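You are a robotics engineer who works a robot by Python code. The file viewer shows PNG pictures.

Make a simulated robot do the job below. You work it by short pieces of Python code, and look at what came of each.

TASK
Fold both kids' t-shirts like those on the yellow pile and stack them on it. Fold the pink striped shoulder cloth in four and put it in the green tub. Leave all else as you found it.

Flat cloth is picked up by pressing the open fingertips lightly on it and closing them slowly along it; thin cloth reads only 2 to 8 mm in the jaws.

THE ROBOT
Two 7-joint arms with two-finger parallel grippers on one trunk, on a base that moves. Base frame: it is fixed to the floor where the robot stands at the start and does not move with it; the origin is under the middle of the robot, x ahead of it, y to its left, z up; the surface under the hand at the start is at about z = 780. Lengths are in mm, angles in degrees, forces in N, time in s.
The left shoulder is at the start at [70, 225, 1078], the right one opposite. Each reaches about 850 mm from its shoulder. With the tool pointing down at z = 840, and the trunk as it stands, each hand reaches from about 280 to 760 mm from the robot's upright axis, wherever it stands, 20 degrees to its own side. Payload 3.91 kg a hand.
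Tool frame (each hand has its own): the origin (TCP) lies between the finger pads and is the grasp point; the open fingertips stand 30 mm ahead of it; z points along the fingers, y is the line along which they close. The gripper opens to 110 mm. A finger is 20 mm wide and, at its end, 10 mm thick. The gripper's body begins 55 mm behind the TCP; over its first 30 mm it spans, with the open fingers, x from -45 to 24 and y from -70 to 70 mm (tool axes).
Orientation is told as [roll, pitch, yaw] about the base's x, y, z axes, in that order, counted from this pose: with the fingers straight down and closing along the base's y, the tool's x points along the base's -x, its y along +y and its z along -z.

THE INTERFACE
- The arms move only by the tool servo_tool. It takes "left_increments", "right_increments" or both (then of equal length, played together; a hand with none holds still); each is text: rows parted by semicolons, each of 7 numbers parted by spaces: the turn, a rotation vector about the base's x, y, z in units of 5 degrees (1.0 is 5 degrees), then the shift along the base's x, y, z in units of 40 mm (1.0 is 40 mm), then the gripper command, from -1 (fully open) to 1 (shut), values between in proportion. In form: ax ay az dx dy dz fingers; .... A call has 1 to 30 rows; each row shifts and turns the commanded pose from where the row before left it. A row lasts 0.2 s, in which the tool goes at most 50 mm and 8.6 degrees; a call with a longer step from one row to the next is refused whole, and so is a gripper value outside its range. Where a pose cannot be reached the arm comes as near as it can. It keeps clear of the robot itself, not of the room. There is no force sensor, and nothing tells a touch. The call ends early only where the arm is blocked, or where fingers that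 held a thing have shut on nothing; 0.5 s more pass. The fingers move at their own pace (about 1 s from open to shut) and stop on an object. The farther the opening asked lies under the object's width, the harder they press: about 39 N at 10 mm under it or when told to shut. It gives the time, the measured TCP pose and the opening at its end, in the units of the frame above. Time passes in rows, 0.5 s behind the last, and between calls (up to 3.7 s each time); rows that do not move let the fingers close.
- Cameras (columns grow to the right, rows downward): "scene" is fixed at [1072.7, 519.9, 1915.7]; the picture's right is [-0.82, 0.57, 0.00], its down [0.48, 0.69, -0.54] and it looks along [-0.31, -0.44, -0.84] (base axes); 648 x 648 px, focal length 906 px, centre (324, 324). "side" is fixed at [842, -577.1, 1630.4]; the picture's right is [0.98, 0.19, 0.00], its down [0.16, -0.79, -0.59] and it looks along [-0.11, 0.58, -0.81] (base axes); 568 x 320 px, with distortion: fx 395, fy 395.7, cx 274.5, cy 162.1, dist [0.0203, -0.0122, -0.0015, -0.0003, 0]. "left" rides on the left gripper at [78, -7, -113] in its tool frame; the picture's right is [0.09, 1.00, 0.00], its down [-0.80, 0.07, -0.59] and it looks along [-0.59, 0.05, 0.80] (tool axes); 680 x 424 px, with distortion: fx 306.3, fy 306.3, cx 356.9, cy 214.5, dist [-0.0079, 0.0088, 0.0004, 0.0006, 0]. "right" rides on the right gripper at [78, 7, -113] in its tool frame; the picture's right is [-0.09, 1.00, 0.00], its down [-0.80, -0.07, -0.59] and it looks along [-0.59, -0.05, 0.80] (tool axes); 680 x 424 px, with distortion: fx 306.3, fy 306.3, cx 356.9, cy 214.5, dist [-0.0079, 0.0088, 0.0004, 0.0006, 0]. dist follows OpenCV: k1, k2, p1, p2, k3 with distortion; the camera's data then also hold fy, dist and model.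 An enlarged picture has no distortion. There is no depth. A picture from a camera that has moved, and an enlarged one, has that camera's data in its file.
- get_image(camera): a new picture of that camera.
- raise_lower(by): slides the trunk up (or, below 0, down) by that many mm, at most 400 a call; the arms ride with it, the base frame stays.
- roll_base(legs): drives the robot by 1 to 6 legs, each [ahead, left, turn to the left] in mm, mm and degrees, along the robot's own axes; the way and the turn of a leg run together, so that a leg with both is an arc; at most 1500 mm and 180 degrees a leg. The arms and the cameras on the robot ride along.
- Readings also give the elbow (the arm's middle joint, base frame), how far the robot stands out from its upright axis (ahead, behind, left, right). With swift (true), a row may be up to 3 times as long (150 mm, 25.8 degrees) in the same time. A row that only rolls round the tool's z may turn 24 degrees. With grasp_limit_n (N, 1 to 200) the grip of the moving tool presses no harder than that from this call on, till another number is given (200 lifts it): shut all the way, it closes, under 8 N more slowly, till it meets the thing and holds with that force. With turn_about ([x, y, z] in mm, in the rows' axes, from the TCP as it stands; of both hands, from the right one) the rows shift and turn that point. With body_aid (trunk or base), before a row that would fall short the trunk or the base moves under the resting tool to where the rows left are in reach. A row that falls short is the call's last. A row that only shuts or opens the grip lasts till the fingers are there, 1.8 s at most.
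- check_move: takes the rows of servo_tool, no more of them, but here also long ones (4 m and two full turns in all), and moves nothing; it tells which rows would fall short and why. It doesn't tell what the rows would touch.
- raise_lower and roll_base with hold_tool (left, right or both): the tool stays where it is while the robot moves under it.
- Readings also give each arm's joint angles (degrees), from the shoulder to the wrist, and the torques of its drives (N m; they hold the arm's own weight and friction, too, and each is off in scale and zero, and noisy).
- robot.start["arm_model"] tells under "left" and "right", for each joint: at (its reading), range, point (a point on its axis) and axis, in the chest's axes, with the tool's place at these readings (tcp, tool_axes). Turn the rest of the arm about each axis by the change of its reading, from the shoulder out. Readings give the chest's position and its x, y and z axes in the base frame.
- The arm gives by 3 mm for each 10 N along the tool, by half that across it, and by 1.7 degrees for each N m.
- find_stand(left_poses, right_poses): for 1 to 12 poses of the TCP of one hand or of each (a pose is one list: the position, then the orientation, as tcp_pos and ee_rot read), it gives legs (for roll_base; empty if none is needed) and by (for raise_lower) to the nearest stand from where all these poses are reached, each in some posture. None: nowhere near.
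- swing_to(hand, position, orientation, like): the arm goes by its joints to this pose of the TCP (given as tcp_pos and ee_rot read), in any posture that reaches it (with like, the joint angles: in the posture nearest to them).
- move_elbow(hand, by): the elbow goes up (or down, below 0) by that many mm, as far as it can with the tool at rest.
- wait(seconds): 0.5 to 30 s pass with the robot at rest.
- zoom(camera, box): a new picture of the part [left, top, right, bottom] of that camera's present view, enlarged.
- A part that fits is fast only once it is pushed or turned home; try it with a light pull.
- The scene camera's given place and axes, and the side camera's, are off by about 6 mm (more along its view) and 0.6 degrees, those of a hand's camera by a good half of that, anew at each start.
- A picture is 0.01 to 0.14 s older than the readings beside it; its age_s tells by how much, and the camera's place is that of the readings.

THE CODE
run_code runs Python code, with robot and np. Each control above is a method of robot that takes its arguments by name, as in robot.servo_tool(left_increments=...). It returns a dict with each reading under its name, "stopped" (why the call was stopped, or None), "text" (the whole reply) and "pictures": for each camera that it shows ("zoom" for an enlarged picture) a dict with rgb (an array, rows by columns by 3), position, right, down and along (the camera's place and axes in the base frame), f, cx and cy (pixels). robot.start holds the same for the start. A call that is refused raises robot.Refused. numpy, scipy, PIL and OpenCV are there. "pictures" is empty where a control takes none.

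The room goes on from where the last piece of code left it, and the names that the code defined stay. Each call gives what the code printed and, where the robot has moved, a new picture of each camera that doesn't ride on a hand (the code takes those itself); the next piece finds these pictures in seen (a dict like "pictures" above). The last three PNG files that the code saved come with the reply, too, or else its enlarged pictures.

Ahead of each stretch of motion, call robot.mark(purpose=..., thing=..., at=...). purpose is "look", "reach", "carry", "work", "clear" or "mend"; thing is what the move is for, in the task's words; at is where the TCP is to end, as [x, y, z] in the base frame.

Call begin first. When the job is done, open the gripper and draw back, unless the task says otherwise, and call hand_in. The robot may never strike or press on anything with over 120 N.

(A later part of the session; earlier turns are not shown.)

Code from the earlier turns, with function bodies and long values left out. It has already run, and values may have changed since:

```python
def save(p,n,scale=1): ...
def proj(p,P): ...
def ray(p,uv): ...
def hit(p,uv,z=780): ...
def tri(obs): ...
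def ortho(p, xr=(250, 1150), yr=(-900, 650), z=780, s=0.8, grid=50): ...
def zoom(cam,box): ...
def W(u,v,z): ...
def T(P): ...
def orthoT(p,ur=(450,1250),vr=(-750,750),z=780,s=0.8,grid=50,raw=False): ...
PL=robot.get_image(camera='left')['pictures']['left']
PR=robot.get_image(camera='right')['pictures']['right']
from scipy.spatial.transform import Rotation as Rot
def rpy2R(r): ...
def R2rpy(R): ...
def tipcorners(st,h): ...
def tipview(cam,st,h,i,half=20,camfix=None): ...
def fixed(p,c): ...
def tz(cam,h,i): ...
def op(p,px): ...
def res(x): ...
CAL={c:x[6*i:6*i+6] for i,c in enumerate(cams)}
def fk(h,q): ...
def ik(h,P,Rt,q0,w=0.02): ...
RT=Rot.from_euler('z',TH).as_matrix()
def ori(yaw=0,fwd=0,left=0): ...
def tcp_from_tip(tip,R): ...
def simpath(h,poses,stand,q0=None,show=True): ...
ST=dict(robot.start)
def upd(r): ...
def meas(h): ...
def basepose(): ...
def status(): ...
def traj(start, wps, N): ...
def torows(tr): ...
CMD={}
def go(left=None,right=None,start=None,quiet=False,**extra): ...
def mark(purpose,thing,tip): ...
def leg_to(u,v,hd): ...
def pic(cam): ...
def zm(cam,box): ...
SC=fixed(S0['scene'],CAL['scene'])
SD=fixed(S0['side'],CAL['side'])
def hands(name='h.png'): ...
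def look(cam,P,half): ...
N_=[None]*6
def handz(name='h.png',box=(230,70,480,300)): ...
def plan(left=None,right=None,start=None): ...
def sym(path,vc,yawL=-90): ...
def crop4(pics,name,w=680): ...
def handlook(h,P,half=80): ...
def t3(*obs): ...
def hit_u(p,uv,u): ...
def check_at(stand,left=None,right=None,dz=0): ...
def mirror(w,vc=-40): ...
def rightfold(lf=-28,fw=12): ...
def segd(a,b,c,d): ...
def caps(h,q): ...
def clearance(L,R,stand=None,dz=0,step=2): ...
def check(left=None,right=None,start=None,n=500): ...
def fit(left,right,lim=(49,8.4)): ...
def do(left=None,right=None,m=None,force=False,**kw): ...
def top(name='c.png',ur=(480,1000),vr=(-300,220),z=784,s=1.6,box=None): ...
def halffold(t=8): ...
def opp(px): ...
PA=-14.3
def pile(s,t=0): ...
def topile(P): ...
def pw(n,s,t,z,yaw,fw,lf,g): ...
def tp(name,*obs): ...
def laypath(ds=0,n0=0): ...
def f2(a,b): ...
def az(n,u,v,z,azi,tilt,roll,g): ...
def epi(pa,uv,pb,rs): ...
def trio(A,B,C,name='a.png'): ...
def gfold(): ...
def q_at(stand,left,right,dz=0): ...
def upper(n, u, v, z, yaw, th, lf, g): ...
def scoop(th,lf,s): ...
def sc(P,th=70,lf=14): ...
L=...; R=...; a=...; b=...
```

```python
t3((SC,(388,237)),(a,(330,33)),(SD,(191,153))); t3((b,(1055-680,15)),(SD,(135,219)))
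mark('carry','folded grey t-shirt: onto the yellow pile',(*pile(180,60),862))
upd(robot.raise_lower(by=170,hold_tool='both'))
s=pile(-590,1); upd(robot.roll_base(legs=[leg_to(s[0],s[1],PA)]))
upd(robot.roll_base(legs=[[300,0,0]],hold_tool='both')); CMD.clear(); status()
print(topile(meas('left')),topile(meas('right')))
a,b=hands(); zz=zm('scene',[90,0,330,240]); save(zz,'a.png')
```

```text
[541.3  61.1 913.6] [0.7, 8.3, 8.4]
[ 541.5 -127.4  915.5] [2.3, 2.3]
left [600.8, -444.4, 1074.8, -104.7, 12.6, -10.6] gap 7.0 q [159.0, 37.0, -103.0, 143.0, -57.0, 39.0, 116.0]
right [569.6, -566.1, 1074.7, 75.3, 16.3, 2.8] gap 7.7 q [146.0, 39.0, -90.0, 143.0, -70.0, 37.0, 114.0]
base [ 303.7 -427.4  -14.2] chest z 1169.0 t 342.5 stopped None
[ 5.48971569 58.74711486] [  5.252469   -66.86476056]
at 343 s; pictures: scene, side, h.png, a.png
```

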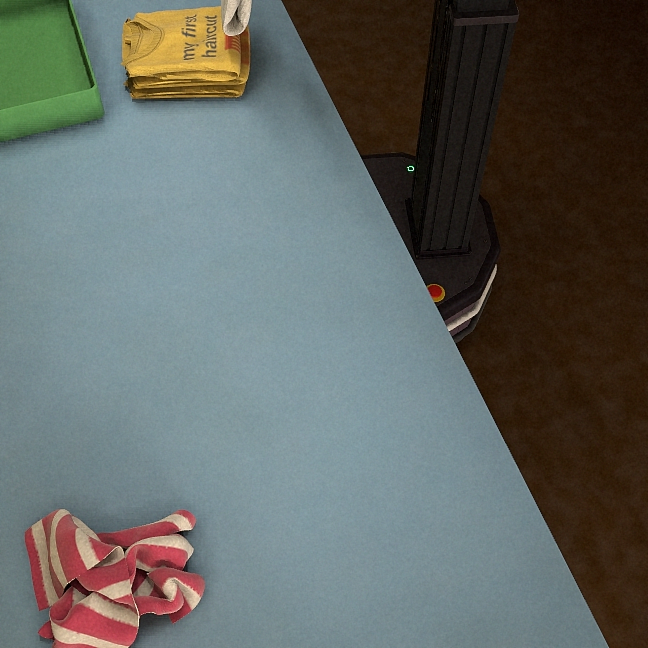

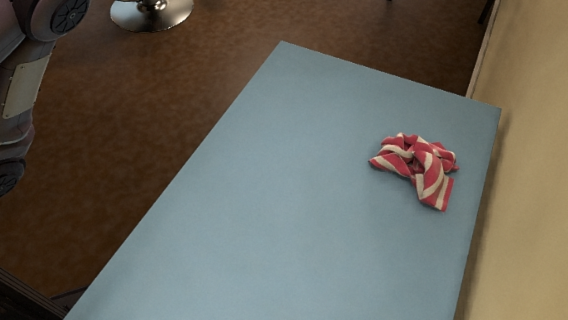

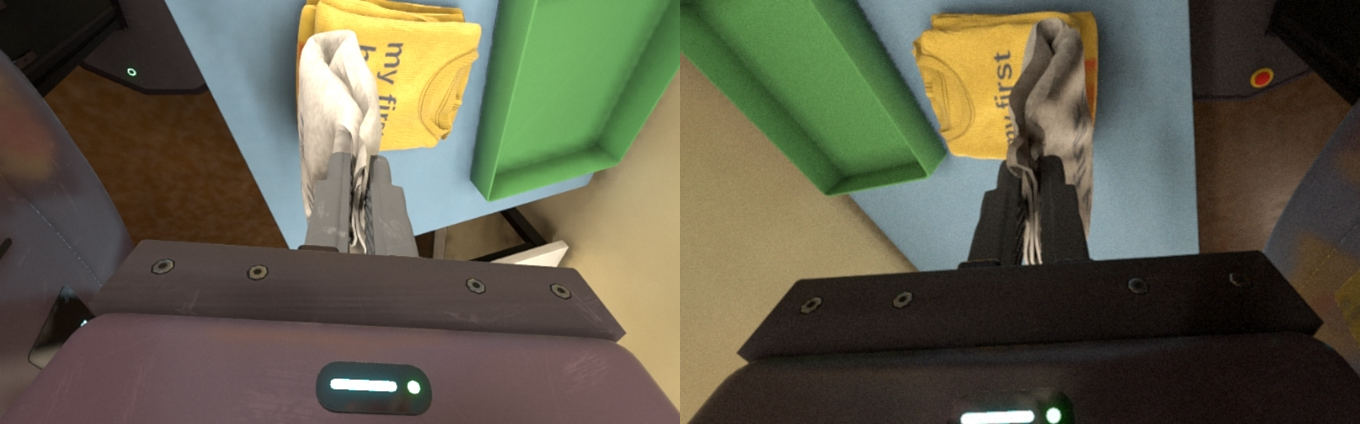

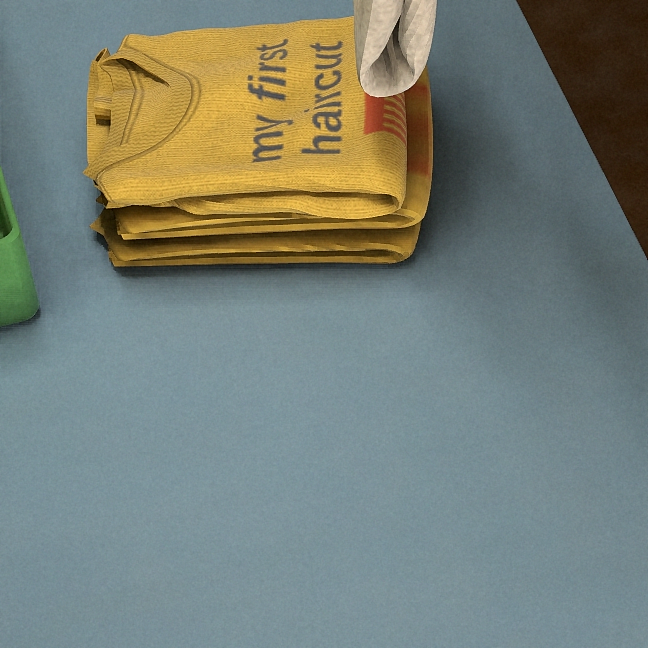

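```python
path=[(6,22,1008,-15),(9,66,997,-22),(12,104,980,-28),(15,134,953,-33),(18,156,917,-37),(21,167,885,-40),(24,170,864,-40)]
for fm in (40,35,30):
    L=[pw(n,s,63,z,-90,max(f,-fm),-9,0) for n,s,z,f in path]; R=[pw(n,s,-62.6,z,90,max(f,-fm),9,0) for n,s,z,f in path]
    if do(L,R):
        print(fm); a,b=hands(); zz=zm('scene',[90,0,290,200]); save(zz,'a.png'); break
```

```text
left [761.8, -481.7, 864.0, -104.3, -40.7, 1.3] gap 7.0 q [107.0, -2.0, -145.0, 62.0, -60.0, 78.0, 57.0]
right [730.0, -603.0, 863.6, 76.0, -36.3, 18.5] gap 7.4 q [106.0, -2.0, -144.0, 61.0, -65.0, 78.0, 53.0]
base [ 303.7 -427.4  -14.2] chest z 1168.7 t 348.8 stopped None
40
at 349 s; pictures: scene, side, h.png, a.png
```

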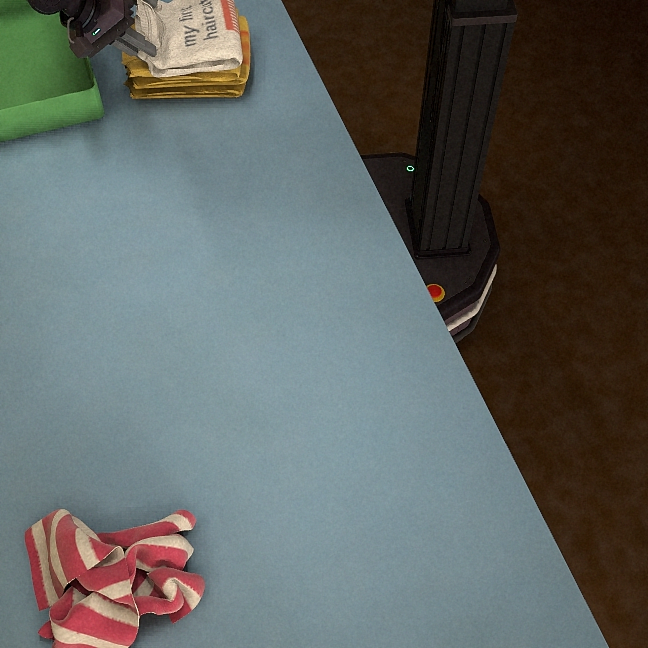

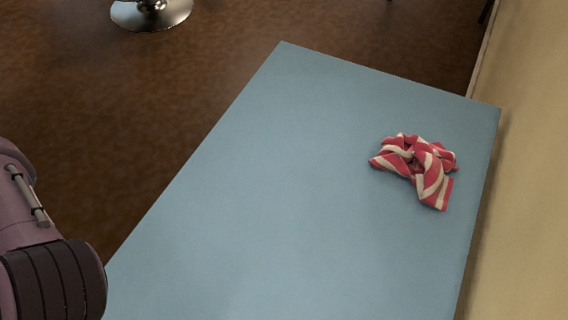

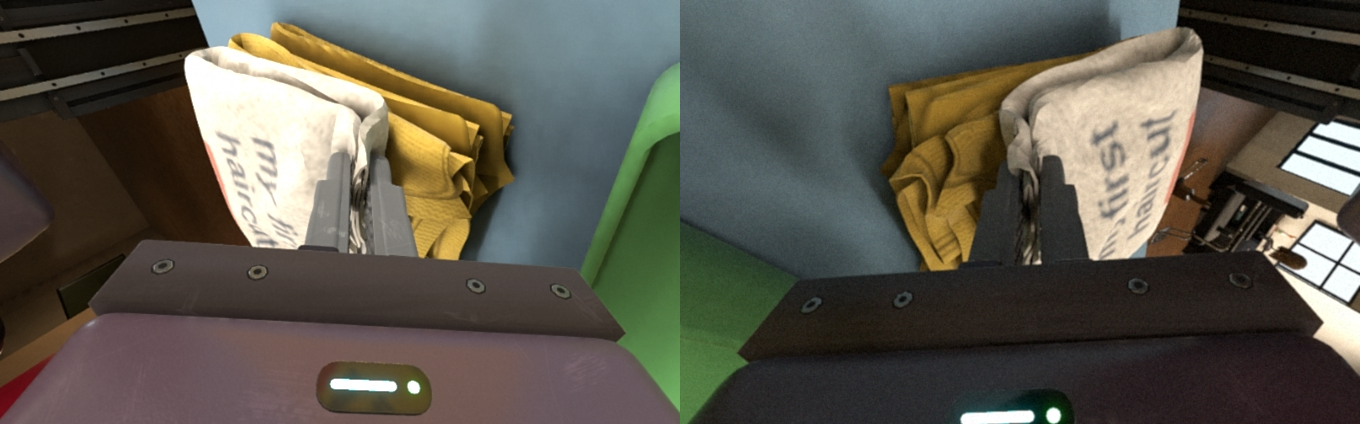

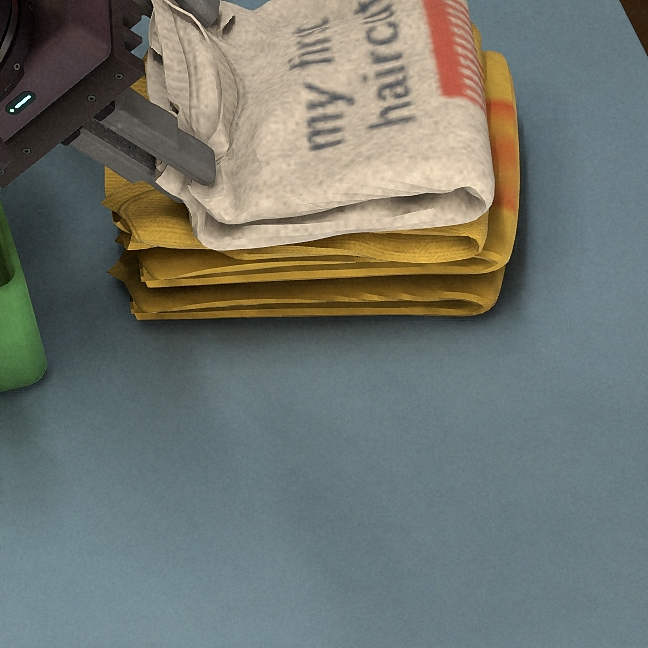

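```python
pth=[(3,173,864,-40,34),(7,205,872,-33,40),(10,240,890,-22,40),(14,240,960,-8,40)]
L=[pw(n,s,63+(n>11)*25,z,-90,f,-9,g) for n,s,z,f,g in pth]; R=[pw(n,s,-62.6-(n>11)*25,z,90,f,9,g) for n,s,z,f,g in pth]
if do(L,R,m=('clear','folded grey t-shirt',(*pile(240,88),960))):
    a,b=hands(); zz=zm('scene',[90,0,290,200]); save(zz,'a.png')
```

```text
left [834.9, -474.7, 960.0, -104.3, -9.7, -6.7] gap 40.3 q [120.0, 20.0, -122.0, 82.0, -68.0, 42.0, 62.0]
right [790.4, -644.2, 959.3, 75.6, -5.5, 10.4] gap 39.5 q [120.0, 20.0, -122.0, 82.0, -68.0, 42.0, 62.0]
base [ 303.6 -427.4  -14.2] chest z 1168.2 t 357.5 stopped None
at 358 s; pictures: scene, side, h.png, a.png
```

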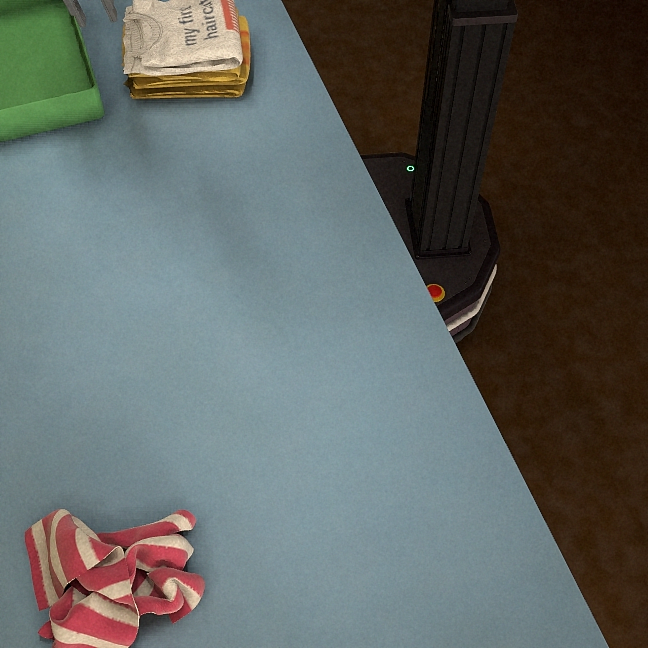

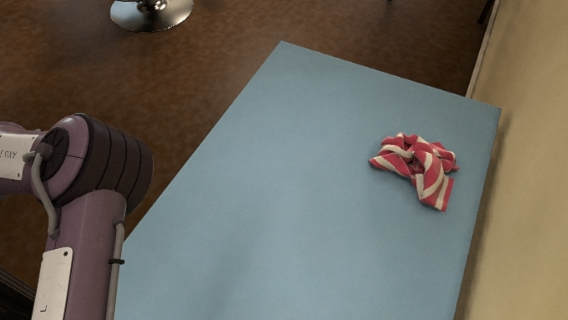

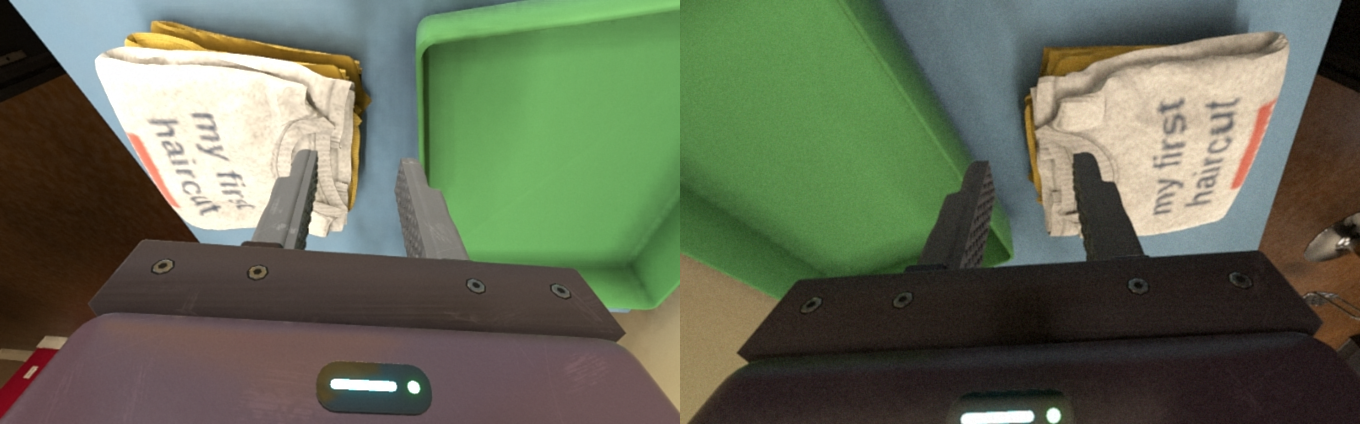

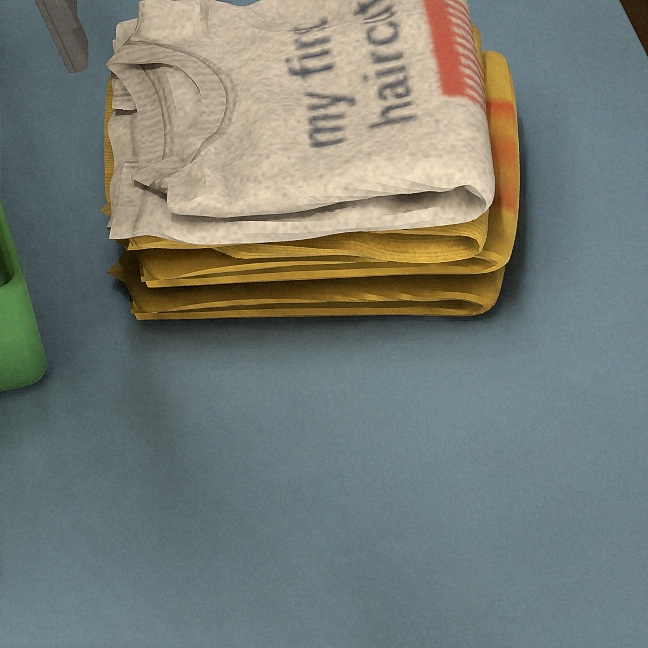

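```python
def campose(h,m):
    R=RT@ori(*m[3:6]); P=W(*tcp_from_tip(m[:3],ori(*m[3:6]))); s=1 if h=='left' else -1
    p=dict(PL if h=='left' else PR); p['position']=P+R@np.array([78,-7*s,-113.])
    R_0=rpy2R(robot.start[h+'_ee_rot'])
    for k in('right','down','along'): p[k]=R@R_0.T@np.asarray((PL if h=='left' else PR)[k])
    return fixed(p,CAL[h])
la=campose('left',np.array([600.8,-444.4,1074.8,-104.7,12.6,-10.6])); ra=campose('right',np.array([569.6,-566.1,1074.7,75.3,16.3,2.8]))
print('near-left rim'); t3((ra,(927-680,177)),(SC,(96.5,88)))
for nm,p,uv in (('near-right',la,(490,199)),('far-right',la,(618,161)),('near-left',ra,(247,177)),('far-left',ra,(146,194))): print(nm,T(hit(p,uv,842)).round())
P1=zm('scene',[15,478,215,648]); P2=zm('side',[350,120,480,220])
save(P1,'a.png',1.45); save(P2,'b.png',2)
```

```text
near-left rim
[ 869.2 -449.2  849. ] [3.1, 3.1]
near-right [ 870. -780.  842.]
far-right [1134. -776.  842.]
near-left [ 881. -446.  842.]
far-left [1151. -450.  842.]
at 358 s; pictures: a.png, b.png
```

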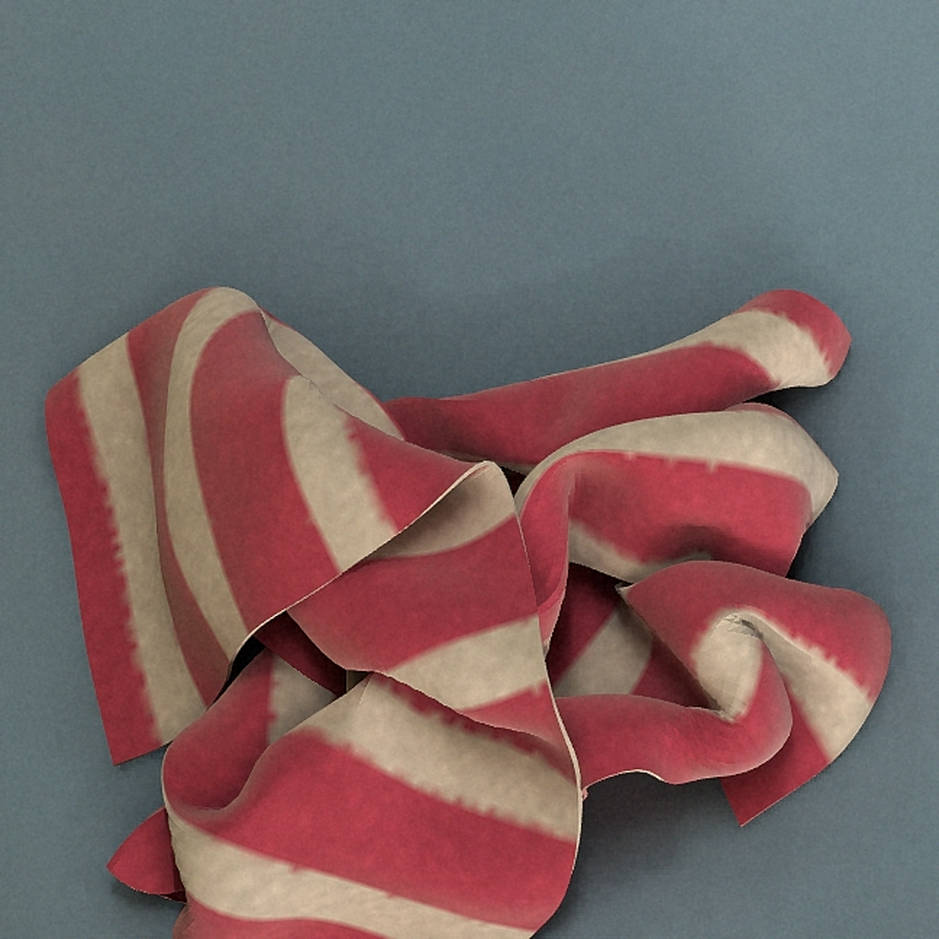

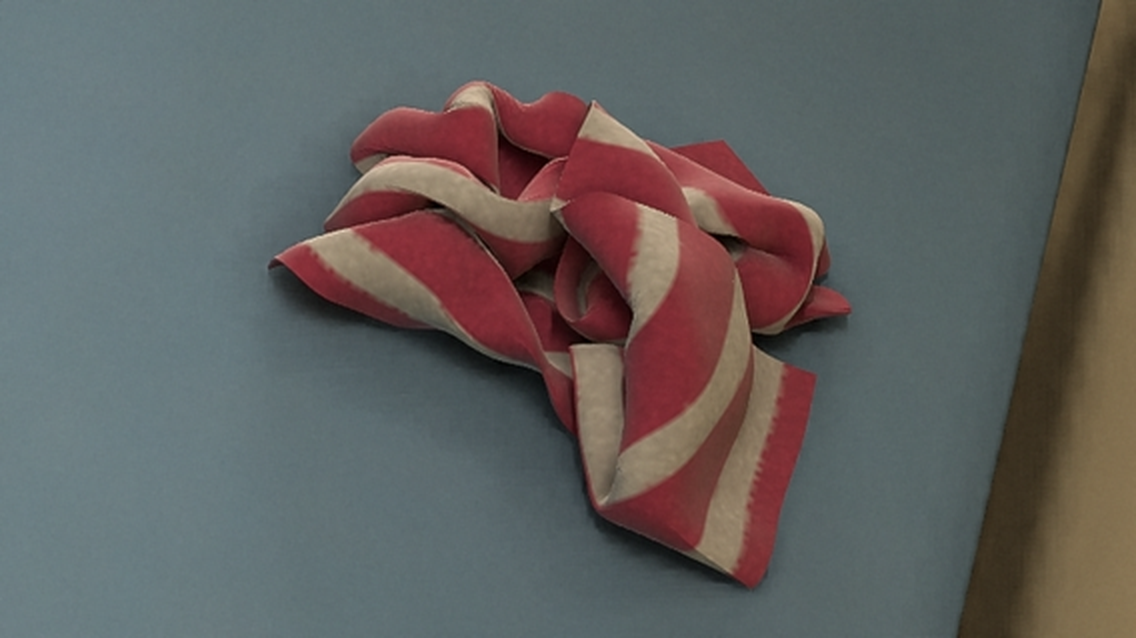

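```python
def pp(a,b): return t3((P1,(a[0]/1.45,a[1]/1.45)),(P2,(b[0]/2,b[1]/2)))
print('C1'); pp((114,765),(816,374)); print('C1 edge fold'); pp((46,400),(752,588))
print('peak'); pp((488,462),(553,207)); pp((580,790),(594,102)); print('tip'); pp((107,868),(850,312))
print('C2',T(hit(P2,(722/2,141/2),783)).round(),T(hit(P2,(768/2,193/2),783)).round(),T(hit(P2,(670/2,150/2),783)).round())
print('C3',T(hit(P1,(742/1.45,825/1.45),783)).round())
print('table far edge',T(hit(SD,(500,109),780.5)).round(),T(hit(SD,(455,319),780.5)).round())
```

```text
C1
[1119.4  372.4  781.9] [0.7, 0.7]
C1 edge fold
[1119.9  265.3  779. ] [0.3, 0.3]
peak
[1001.   350.8  847.8] [0.7, 0.7]
[1001.2  432.8  824.1] [0.8, 0.8]
tip
[1123.7  401.4  790.9] [0.6, 0.6]
C2 [1059.  475.  783.] [1082.  455.  783.] [1040.  460.  783.]
C3 [966. 442. 783.]
table far edge [1188.  679.  780.] [1195.   25.  780.]
at 358 s; pictures: none, as the robot has not moved
```

```python
L=[(9,1020,500,885,-60,8,-10,30),(13,1052,468,830,-45,8,-10,30),(15,1052,466,782,-45,8,-10,30)]
R=[(9,1060,290,885,25,16,6,30),(13,1103,356,825,0,18,0,30),(15,1103,357,782,0,18,0,30)]
for s in ((430,300,0),(450,290,0)):
    # the test is made from the present stand, turned into it
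    b=basepose(); Rz=Rot.from_euler('z',b[2],degrees=True).as_matrix()[:2,:2]
    cv=lambda w:[(x[0],*(b[:2]+Rz@(np.array(x[1:3])-s[:2])),x[3],x[4]+b[2],*(Rz@np.array(x[5:7])),x[7]) for x in w]
    print(s,q_at(b,cv(L),cv(R)))
```

```text
(430, 300, 0) right hand would fall short: row 13, 14, 15 (row 13: the arm would meet the robot's body; short by 4.0 mm and 
(450, 290, 0) ok
at 358 s; pictures: scene, side
```

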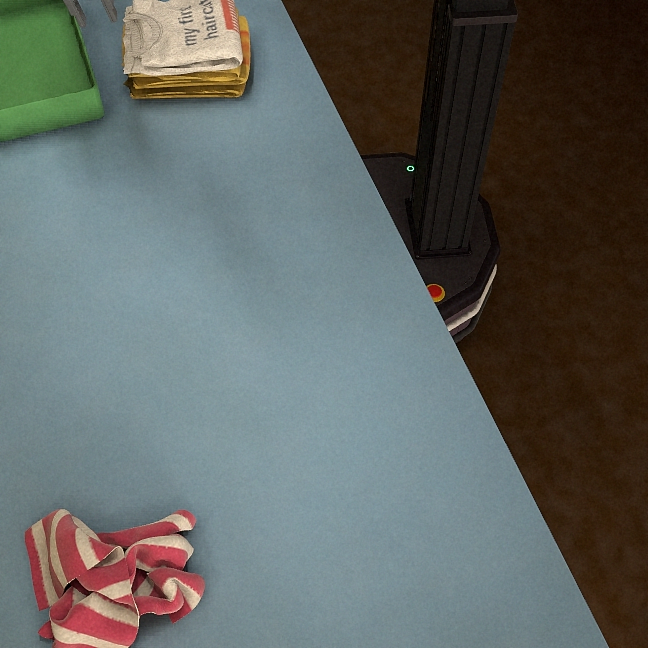

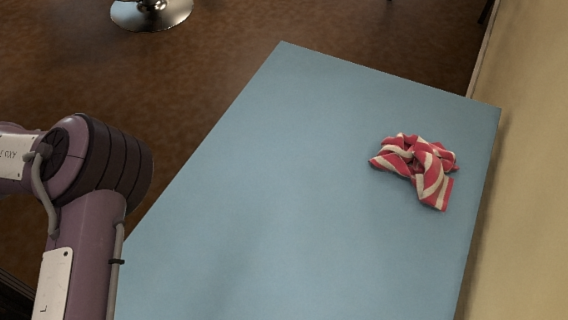

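```python
def torobot(p,uv,b):
    o,d=ray(p,uv); o=T(o); d=T(d); Rz=Rot.from_euler('z',-b[2],degrees=True).as_matrix()
    return Rz@(o-[b[0],b[1],0]),Rz@d
obs=[torobot(SC,(415,255),(303.6,-427.4,-14.2)),torobot(SD,(75,203),(-72.6,-24.5,0.2)),torobot(SC,(525,385),(252.2,-27.5,0.2))][:2]
A_=sum(np.eye(3)-np.outer(d,d) for o,d in obs); b_=sum((np.eye(3)-np.outer(d,d))@o for o,d in obs); X=np.linalg.solve(A_,b_); print(X.round(),[np.linalg.norm(np.cross(X-o,d)).round() for o,d in obs])
for z in (250,300,350):
    print(z,[ (o+d*(z-o[2])/d[2]).round().tolist() for o,d in obs])
```

```text
[-58.  51. 228.] [np.float64(0.0), np.float64(0.0)]
250 [[-54.0, 67.0, 250.0], [-41.0, 46.0, 250.0]]
300 [[-44.0, 105.0, 300.0], [-2.0, 33.0, 300.0]]
350 [[-34.0, 143.0, 350.0], [37.0, 19.0, 350.0]]
at 358 s; pictures: none, as the robot has not moved
```

```python
mark('reach','pink striped shoulder cloth',(1103,357,782))
upd(robot.roll_base(legs=[leg_to(450,290,0)])); CMD.clear()
L=[(9,1030,500,885,-58,8,-10,30),(13,1054,470,815,-45,8,-10,30)]
R=[(9,1070,300,885,22,16,6,30),(13,1103,356,808,0,18,0,30)]
clearance(L,R)
if do(L,R): a,b=handz(box=(160,10,560,260))
```

```text
arm clearance [117, 132, 130, 124, 110, 73, 20]
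left [1053.8, 471.6, 815.8, -44.9, 7.8, -10.1] gap 30.6 q [102.0, 32.0, -123.0, 77.0, -53.0, 16.0, 94.0]
right [1104.4, 359.2, 807.1, 0.1, 17.8, -0.3] gap 30.6 q [87.0, -20.0, -116.0, 27.0, -64.0, 6.0, 143.0]
base [446.9 282.8   0.5] chest z 1168.3 t 365.9 stopped None
at 366 s; pictures: scene, side, h.png
```

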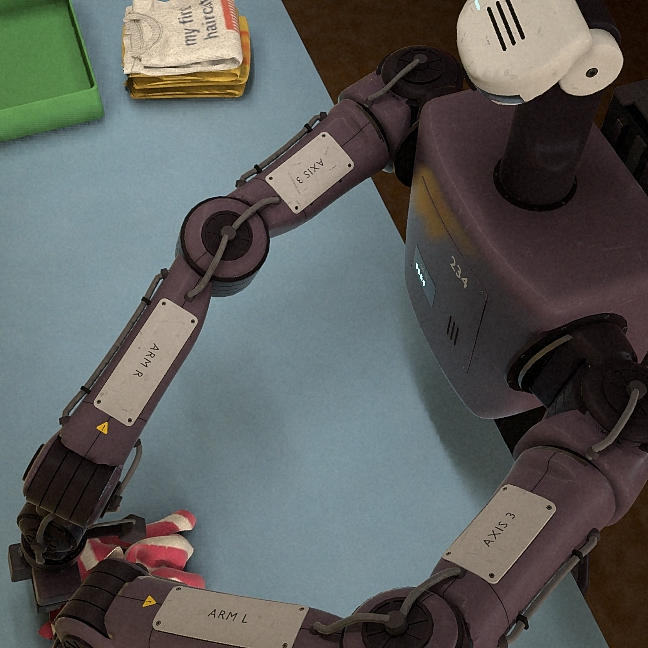

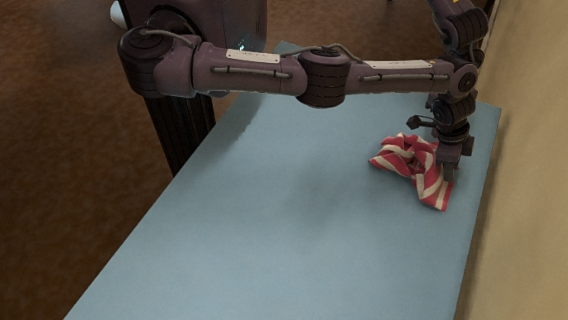

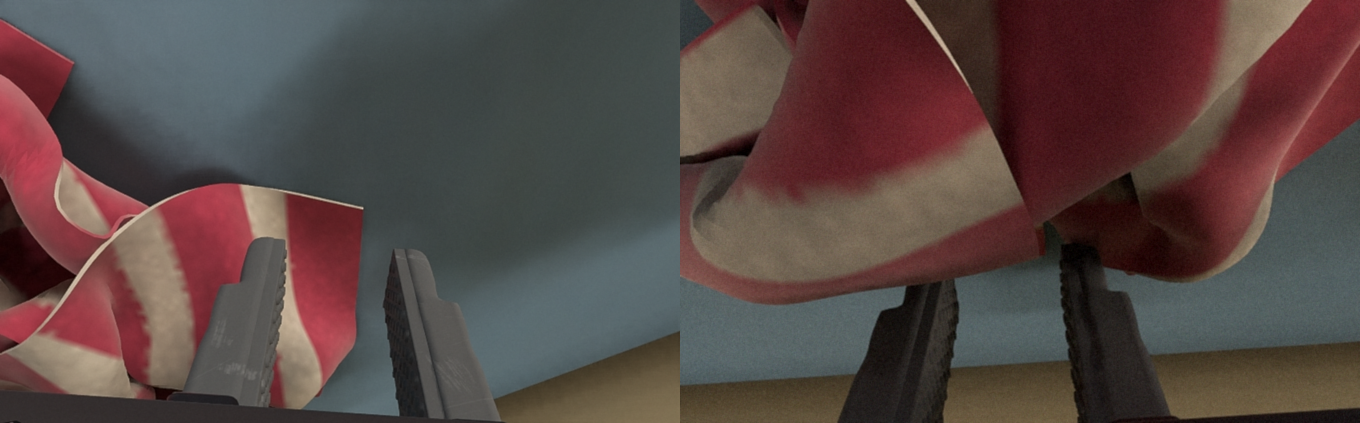

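```python
c2=T(hit(a,(363,208),782)); e=T(hit(a,(356,340),782))-c2; e/=np.linalg.norm(e); nn=np.array([e[1],-e[0],0]); print(c2.round(),e.round(2),nn.round(2))
cL=c2+15*e+17*nn; yawL=np.degrees(np.arctan2(nn[0],-nn[1])); print(cL.round(),yawL)
L=[(3,cL[0],cL[1],795,yawL,8,-10,30),(5,cL[0],cL[1],780,yawL,8,-10,30),(6,*N_,30),(10,*N_,0),(12,*N_,0)]
R=[(3,1106,354,795,0,18,0,30),(5,1106,353,781,0,18,0,30),(6,*N_,30),(10,*N_,0),(12,*N_,0)]
clearance(L,R)
if do(L,R): a,b=handz(box=(160,10,560,260))
```

```text
[1059.  477.  782.] [ 0.76 -0.65  0.  ] [-0.65 -0.76  0.  ]
[1059.  455.  782.] -40.24531625170061
arm clearance [9, -3, -6, -6, -6, -6, -6]
left [1060.2, 455.3, 784.4, -40.0, 8.3, -9.9] gap 2.2 q [96.0, 28.0, -121.0, 72.0, -51.0, 14.0, 98.0]
right [1106.8, 356.8, 784.4, 0.2, 18.2, -0.1] gap 2.4 q [64.0, -13.0, -45.0, 30.0, -54.0, -61.0, 93.0]
base [446.9 282.8   0.5] chest z 1167.5 t 376.2 stopped None
at 376 s; pictures: scene, side, h.png
```

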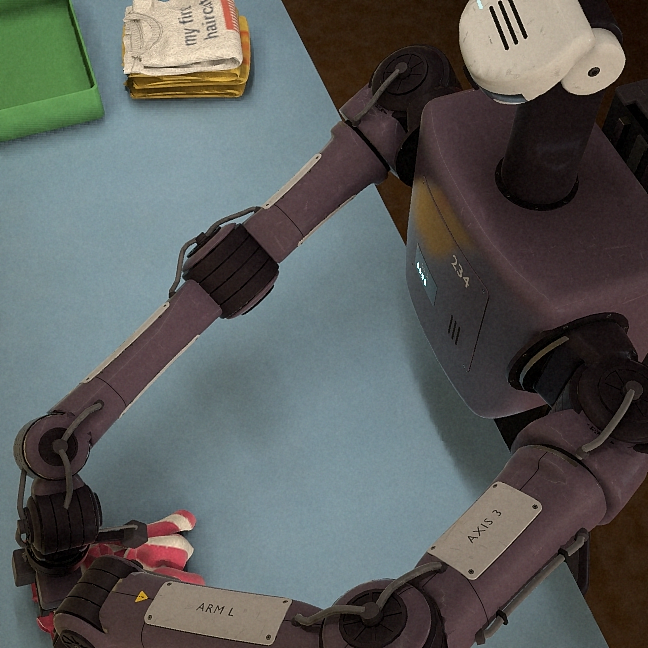

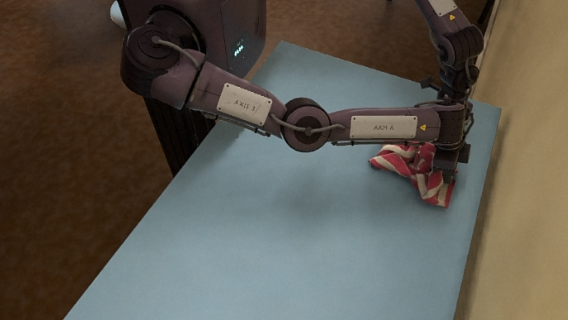

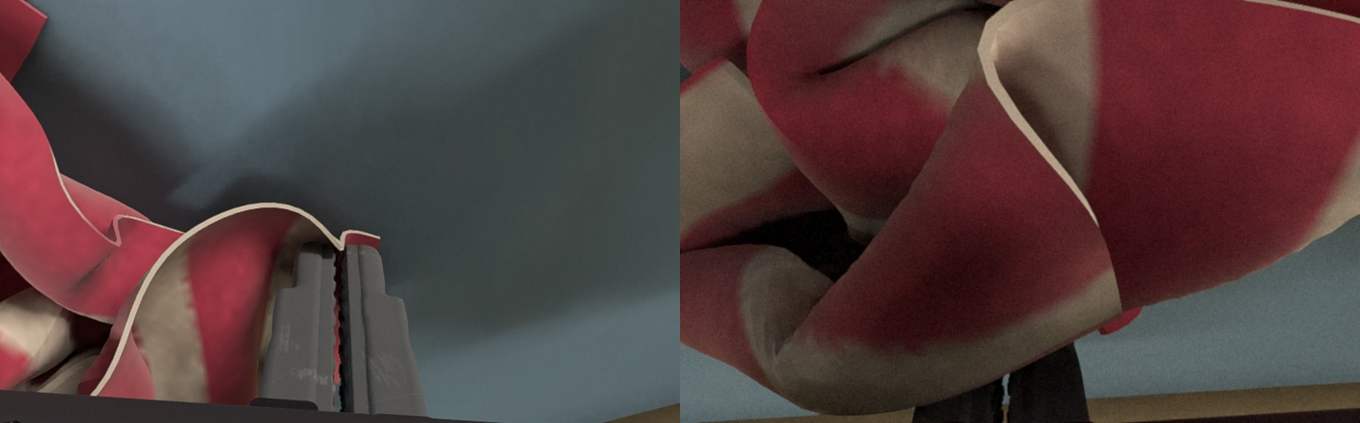

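```python
L=[(4,1050,465,840,-40,10,-10,0),(11,1020,455,1060,-30,22,-8,0),(19,990,425,1340,-20,38,-5,0)]
R=[(4,1090,335,840,0,20,0,0),(11,1040,235,1060,0,28,0,0),(19,990,155,1340,-5,38,0,0)]
if do(L,R,m=('work','pink striped shoulder cloth: lift and spread it',(990,425,1340))): a,b=hands()
```

```text
left [989.4, 426.2, 1341.1, -20.0, 37.8, -5.1] gap 2.2 q [163.0, 24.0, -119.0, 81.0, -78.0, 36.0, 125.0]
right [989.6, 156.1, 1340.6, -4.9, 37.7, -0.1] gap 2.2 q [163.0, 19.0, -120.0, 79.0, -80.0, 35.0, 149.0]
base [446.9 282.8   0.5] chest z 1168.4 t 381.8 stopped None
at 382 s; pictures: scene, side, h.png
```

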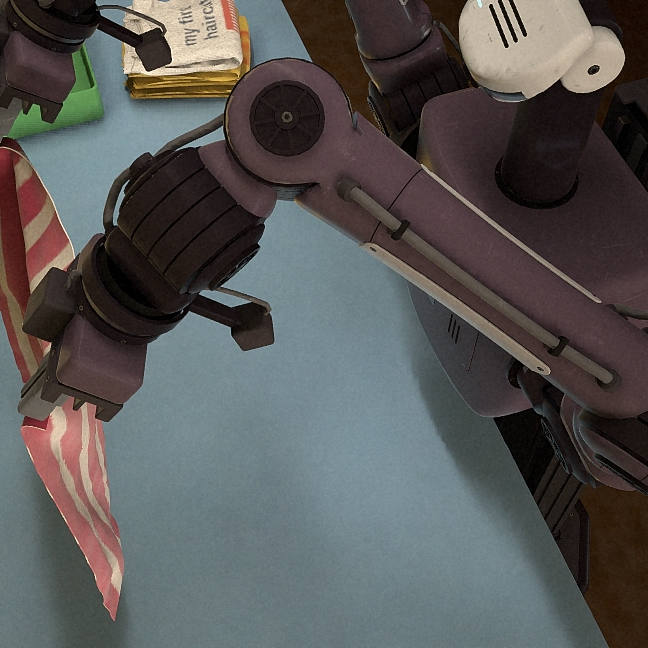

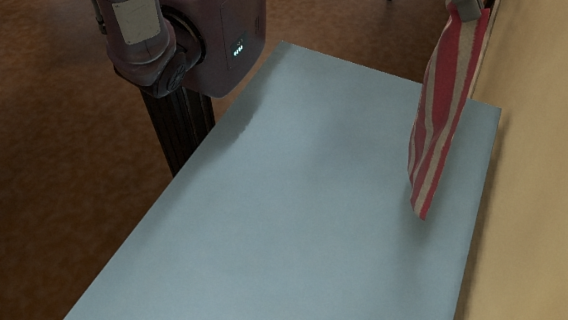

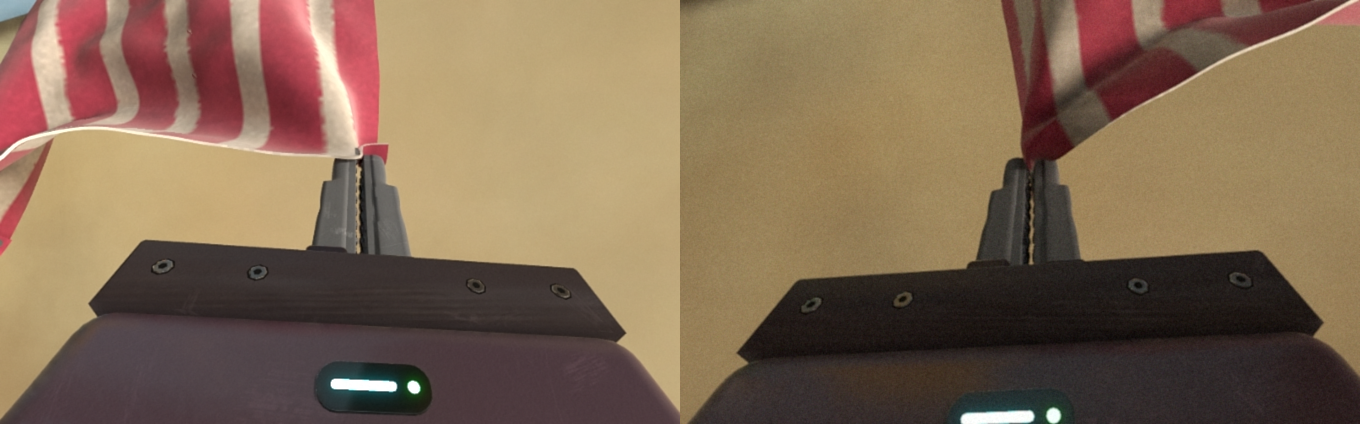

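```python
status()
ps=pic('scene'); pd=pic('side')
save(ps,'a.png',1.5); save(pd,'b.png',2)
```

```text
left [989.4, 426.2, 1341.1, -20.0, 37.8, -5.1] gap 2.2 q [163.0, 24.0, -119.0, 81.0, -78.0, 36.0, 125.0]
right [989.6, 156.1, 1340.6, -4.9, 37.7, -0.1] gap 2.2 q [163.0, 19.0, -120.0, 79.0, -80.0, 35.0, 149.0]
base [446.9 282.8   0.5] chest z 1168.4 t 381.8 stopped None
at 384 s; pictures: a.png, b.png
```

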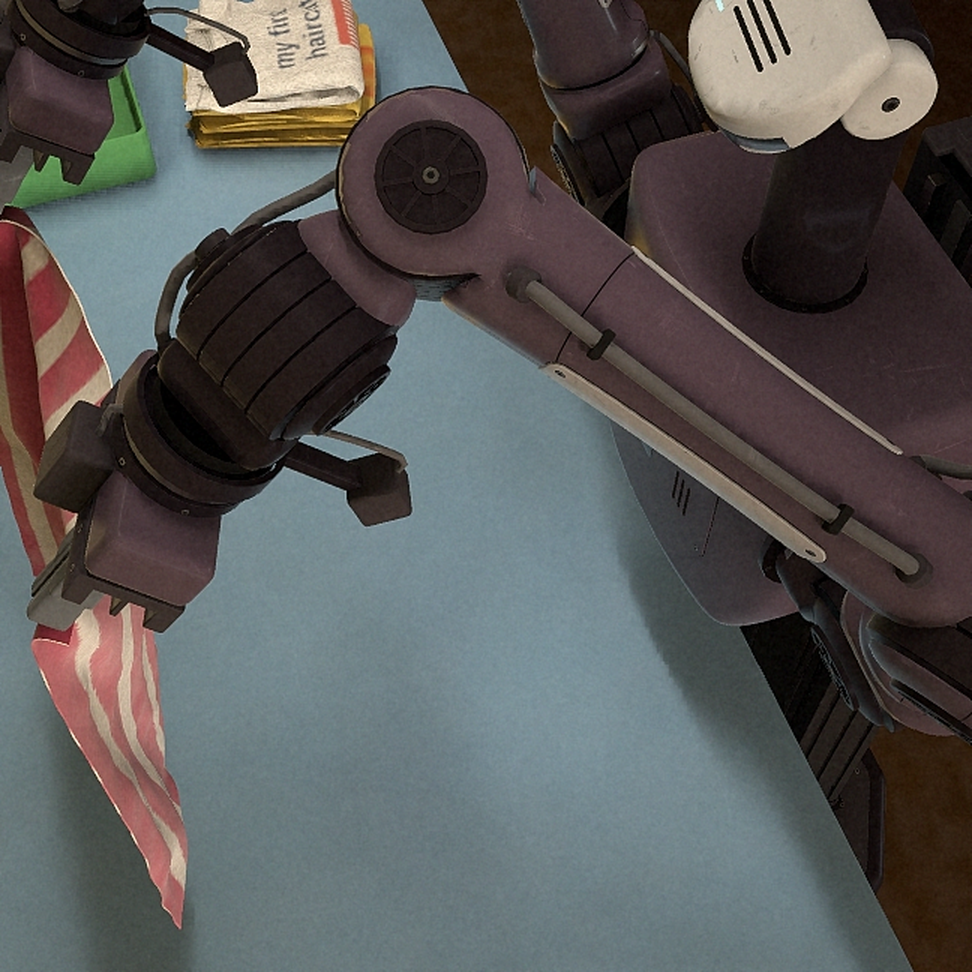

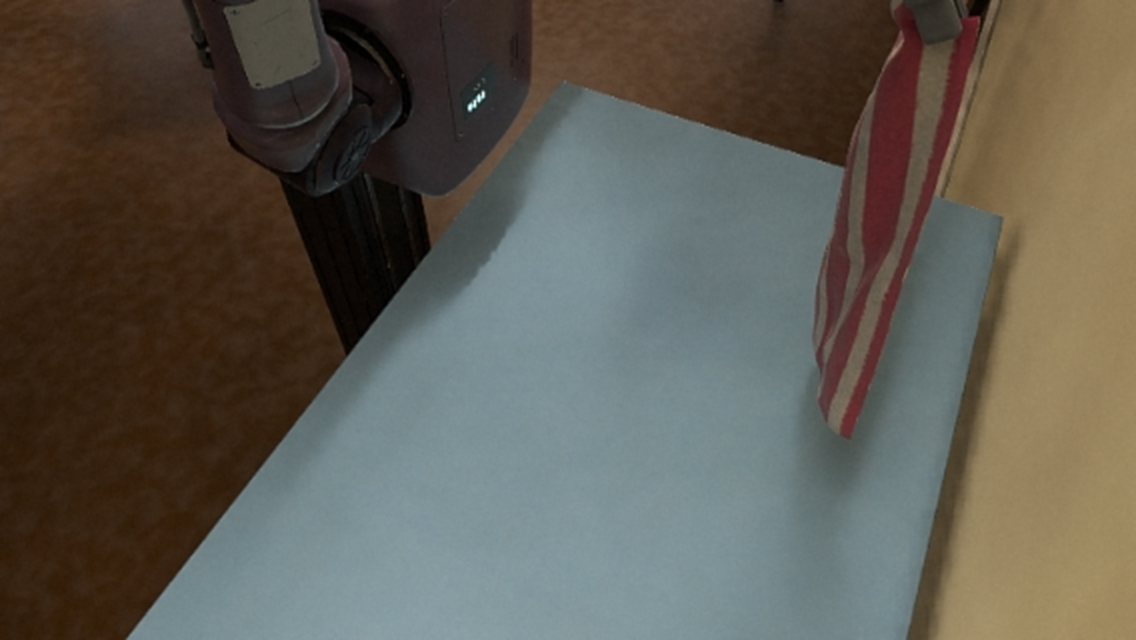

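```python
pl,pr=hands()
save(pl,'a.png',2); save(pr,'b.png',2)
```

```text
at 384 s; pictures: h.png, a.png, b.png
```

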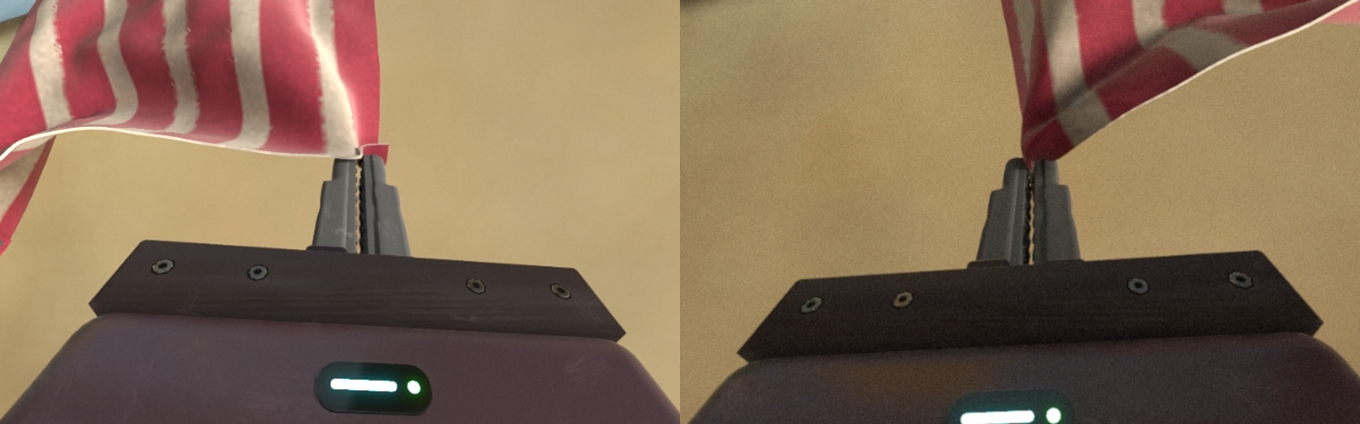

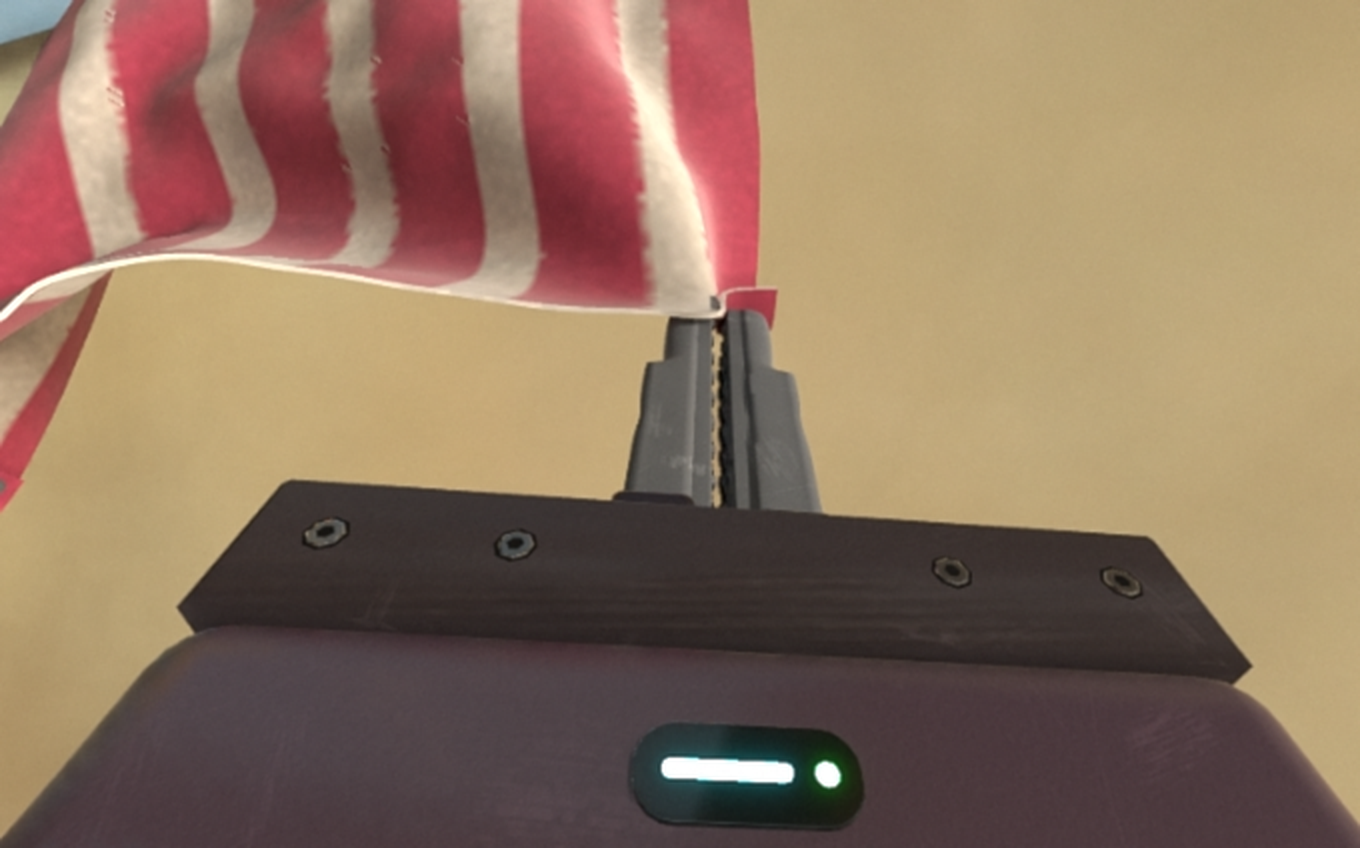

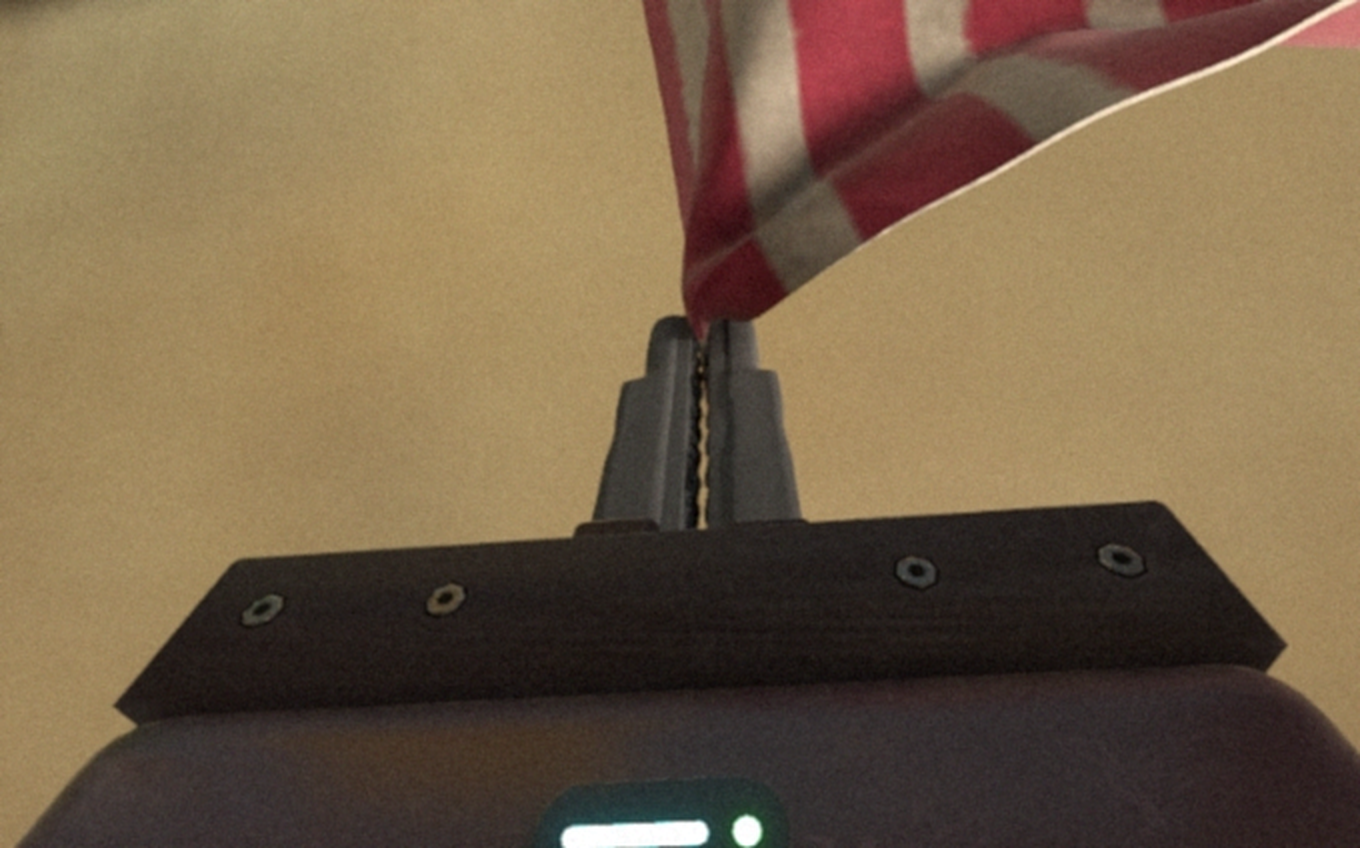

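```python
print('side ray'); epi(pd,(425,219),[ps],range(850,1150,30))
print('scene ray'); epi(ps,(119,618),[pd],range(900,1200,30))
a=zm('side',[330,0,510,230*1.0]) if False else None
a=zm('side',[250,0,568,179]); save(a,'a.png',2)
b=zm('side',[300,110,568,261]); save(b,'b.png',2)
c=zm('scene',[0,100,300,400]); save(c,'c.png',1.5)
```

```text
side ray
850 [1063.  131.  924.] [[22.0, 380.0]]
880 [1067.  147.  899.] [[26.0, 401.0]]
910 [1070.  164.  875.] [[31.0, 422.0]]
940 [1074.  180.  850.] [[35.0, 442.0]]
970 [1077.  196.  825.] [[40.0, 462.0]]
1000 [1081.  213.  800.] [[44.0, 482.0]]
1030 [1084.  229.  775.] [[48.0, 501.0]]
1060 [1088.  246.  750.] [[53.0, 520.0]]
1090 [1091.  262.  725.] [[57.0, 538.0]]
1120 [1095.  278.  700.] [[61.0, 556.0]]
scene ray
900 [ 994.  506. 1065.] [[456.0, 43.0]]
930 [ 998.  497. 1037.] [[452.0, 56.0]]
960 [1001.  488. 1008.] [[448.0, 68.0]]
990 [1004.  478.  980.] [[444.0, 81.0]]
1020 [1008.  469.  952.] [[441.0, 92.0]]
1050 [1011.  460.  923.] [[437.0, 104.0]]
1080 [1014.  451.  895.] [[434.0, 114.0]]
1110 [1018.  441.  867.] [[431.0, 125.0]]
1140 [1021.  432.  838.] [[428.0, 135.0]]
1170 [1024.  423.  810.] [[425.0, 145.0]]
at 384 s; pictures: a.png, b.png, c.png
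```

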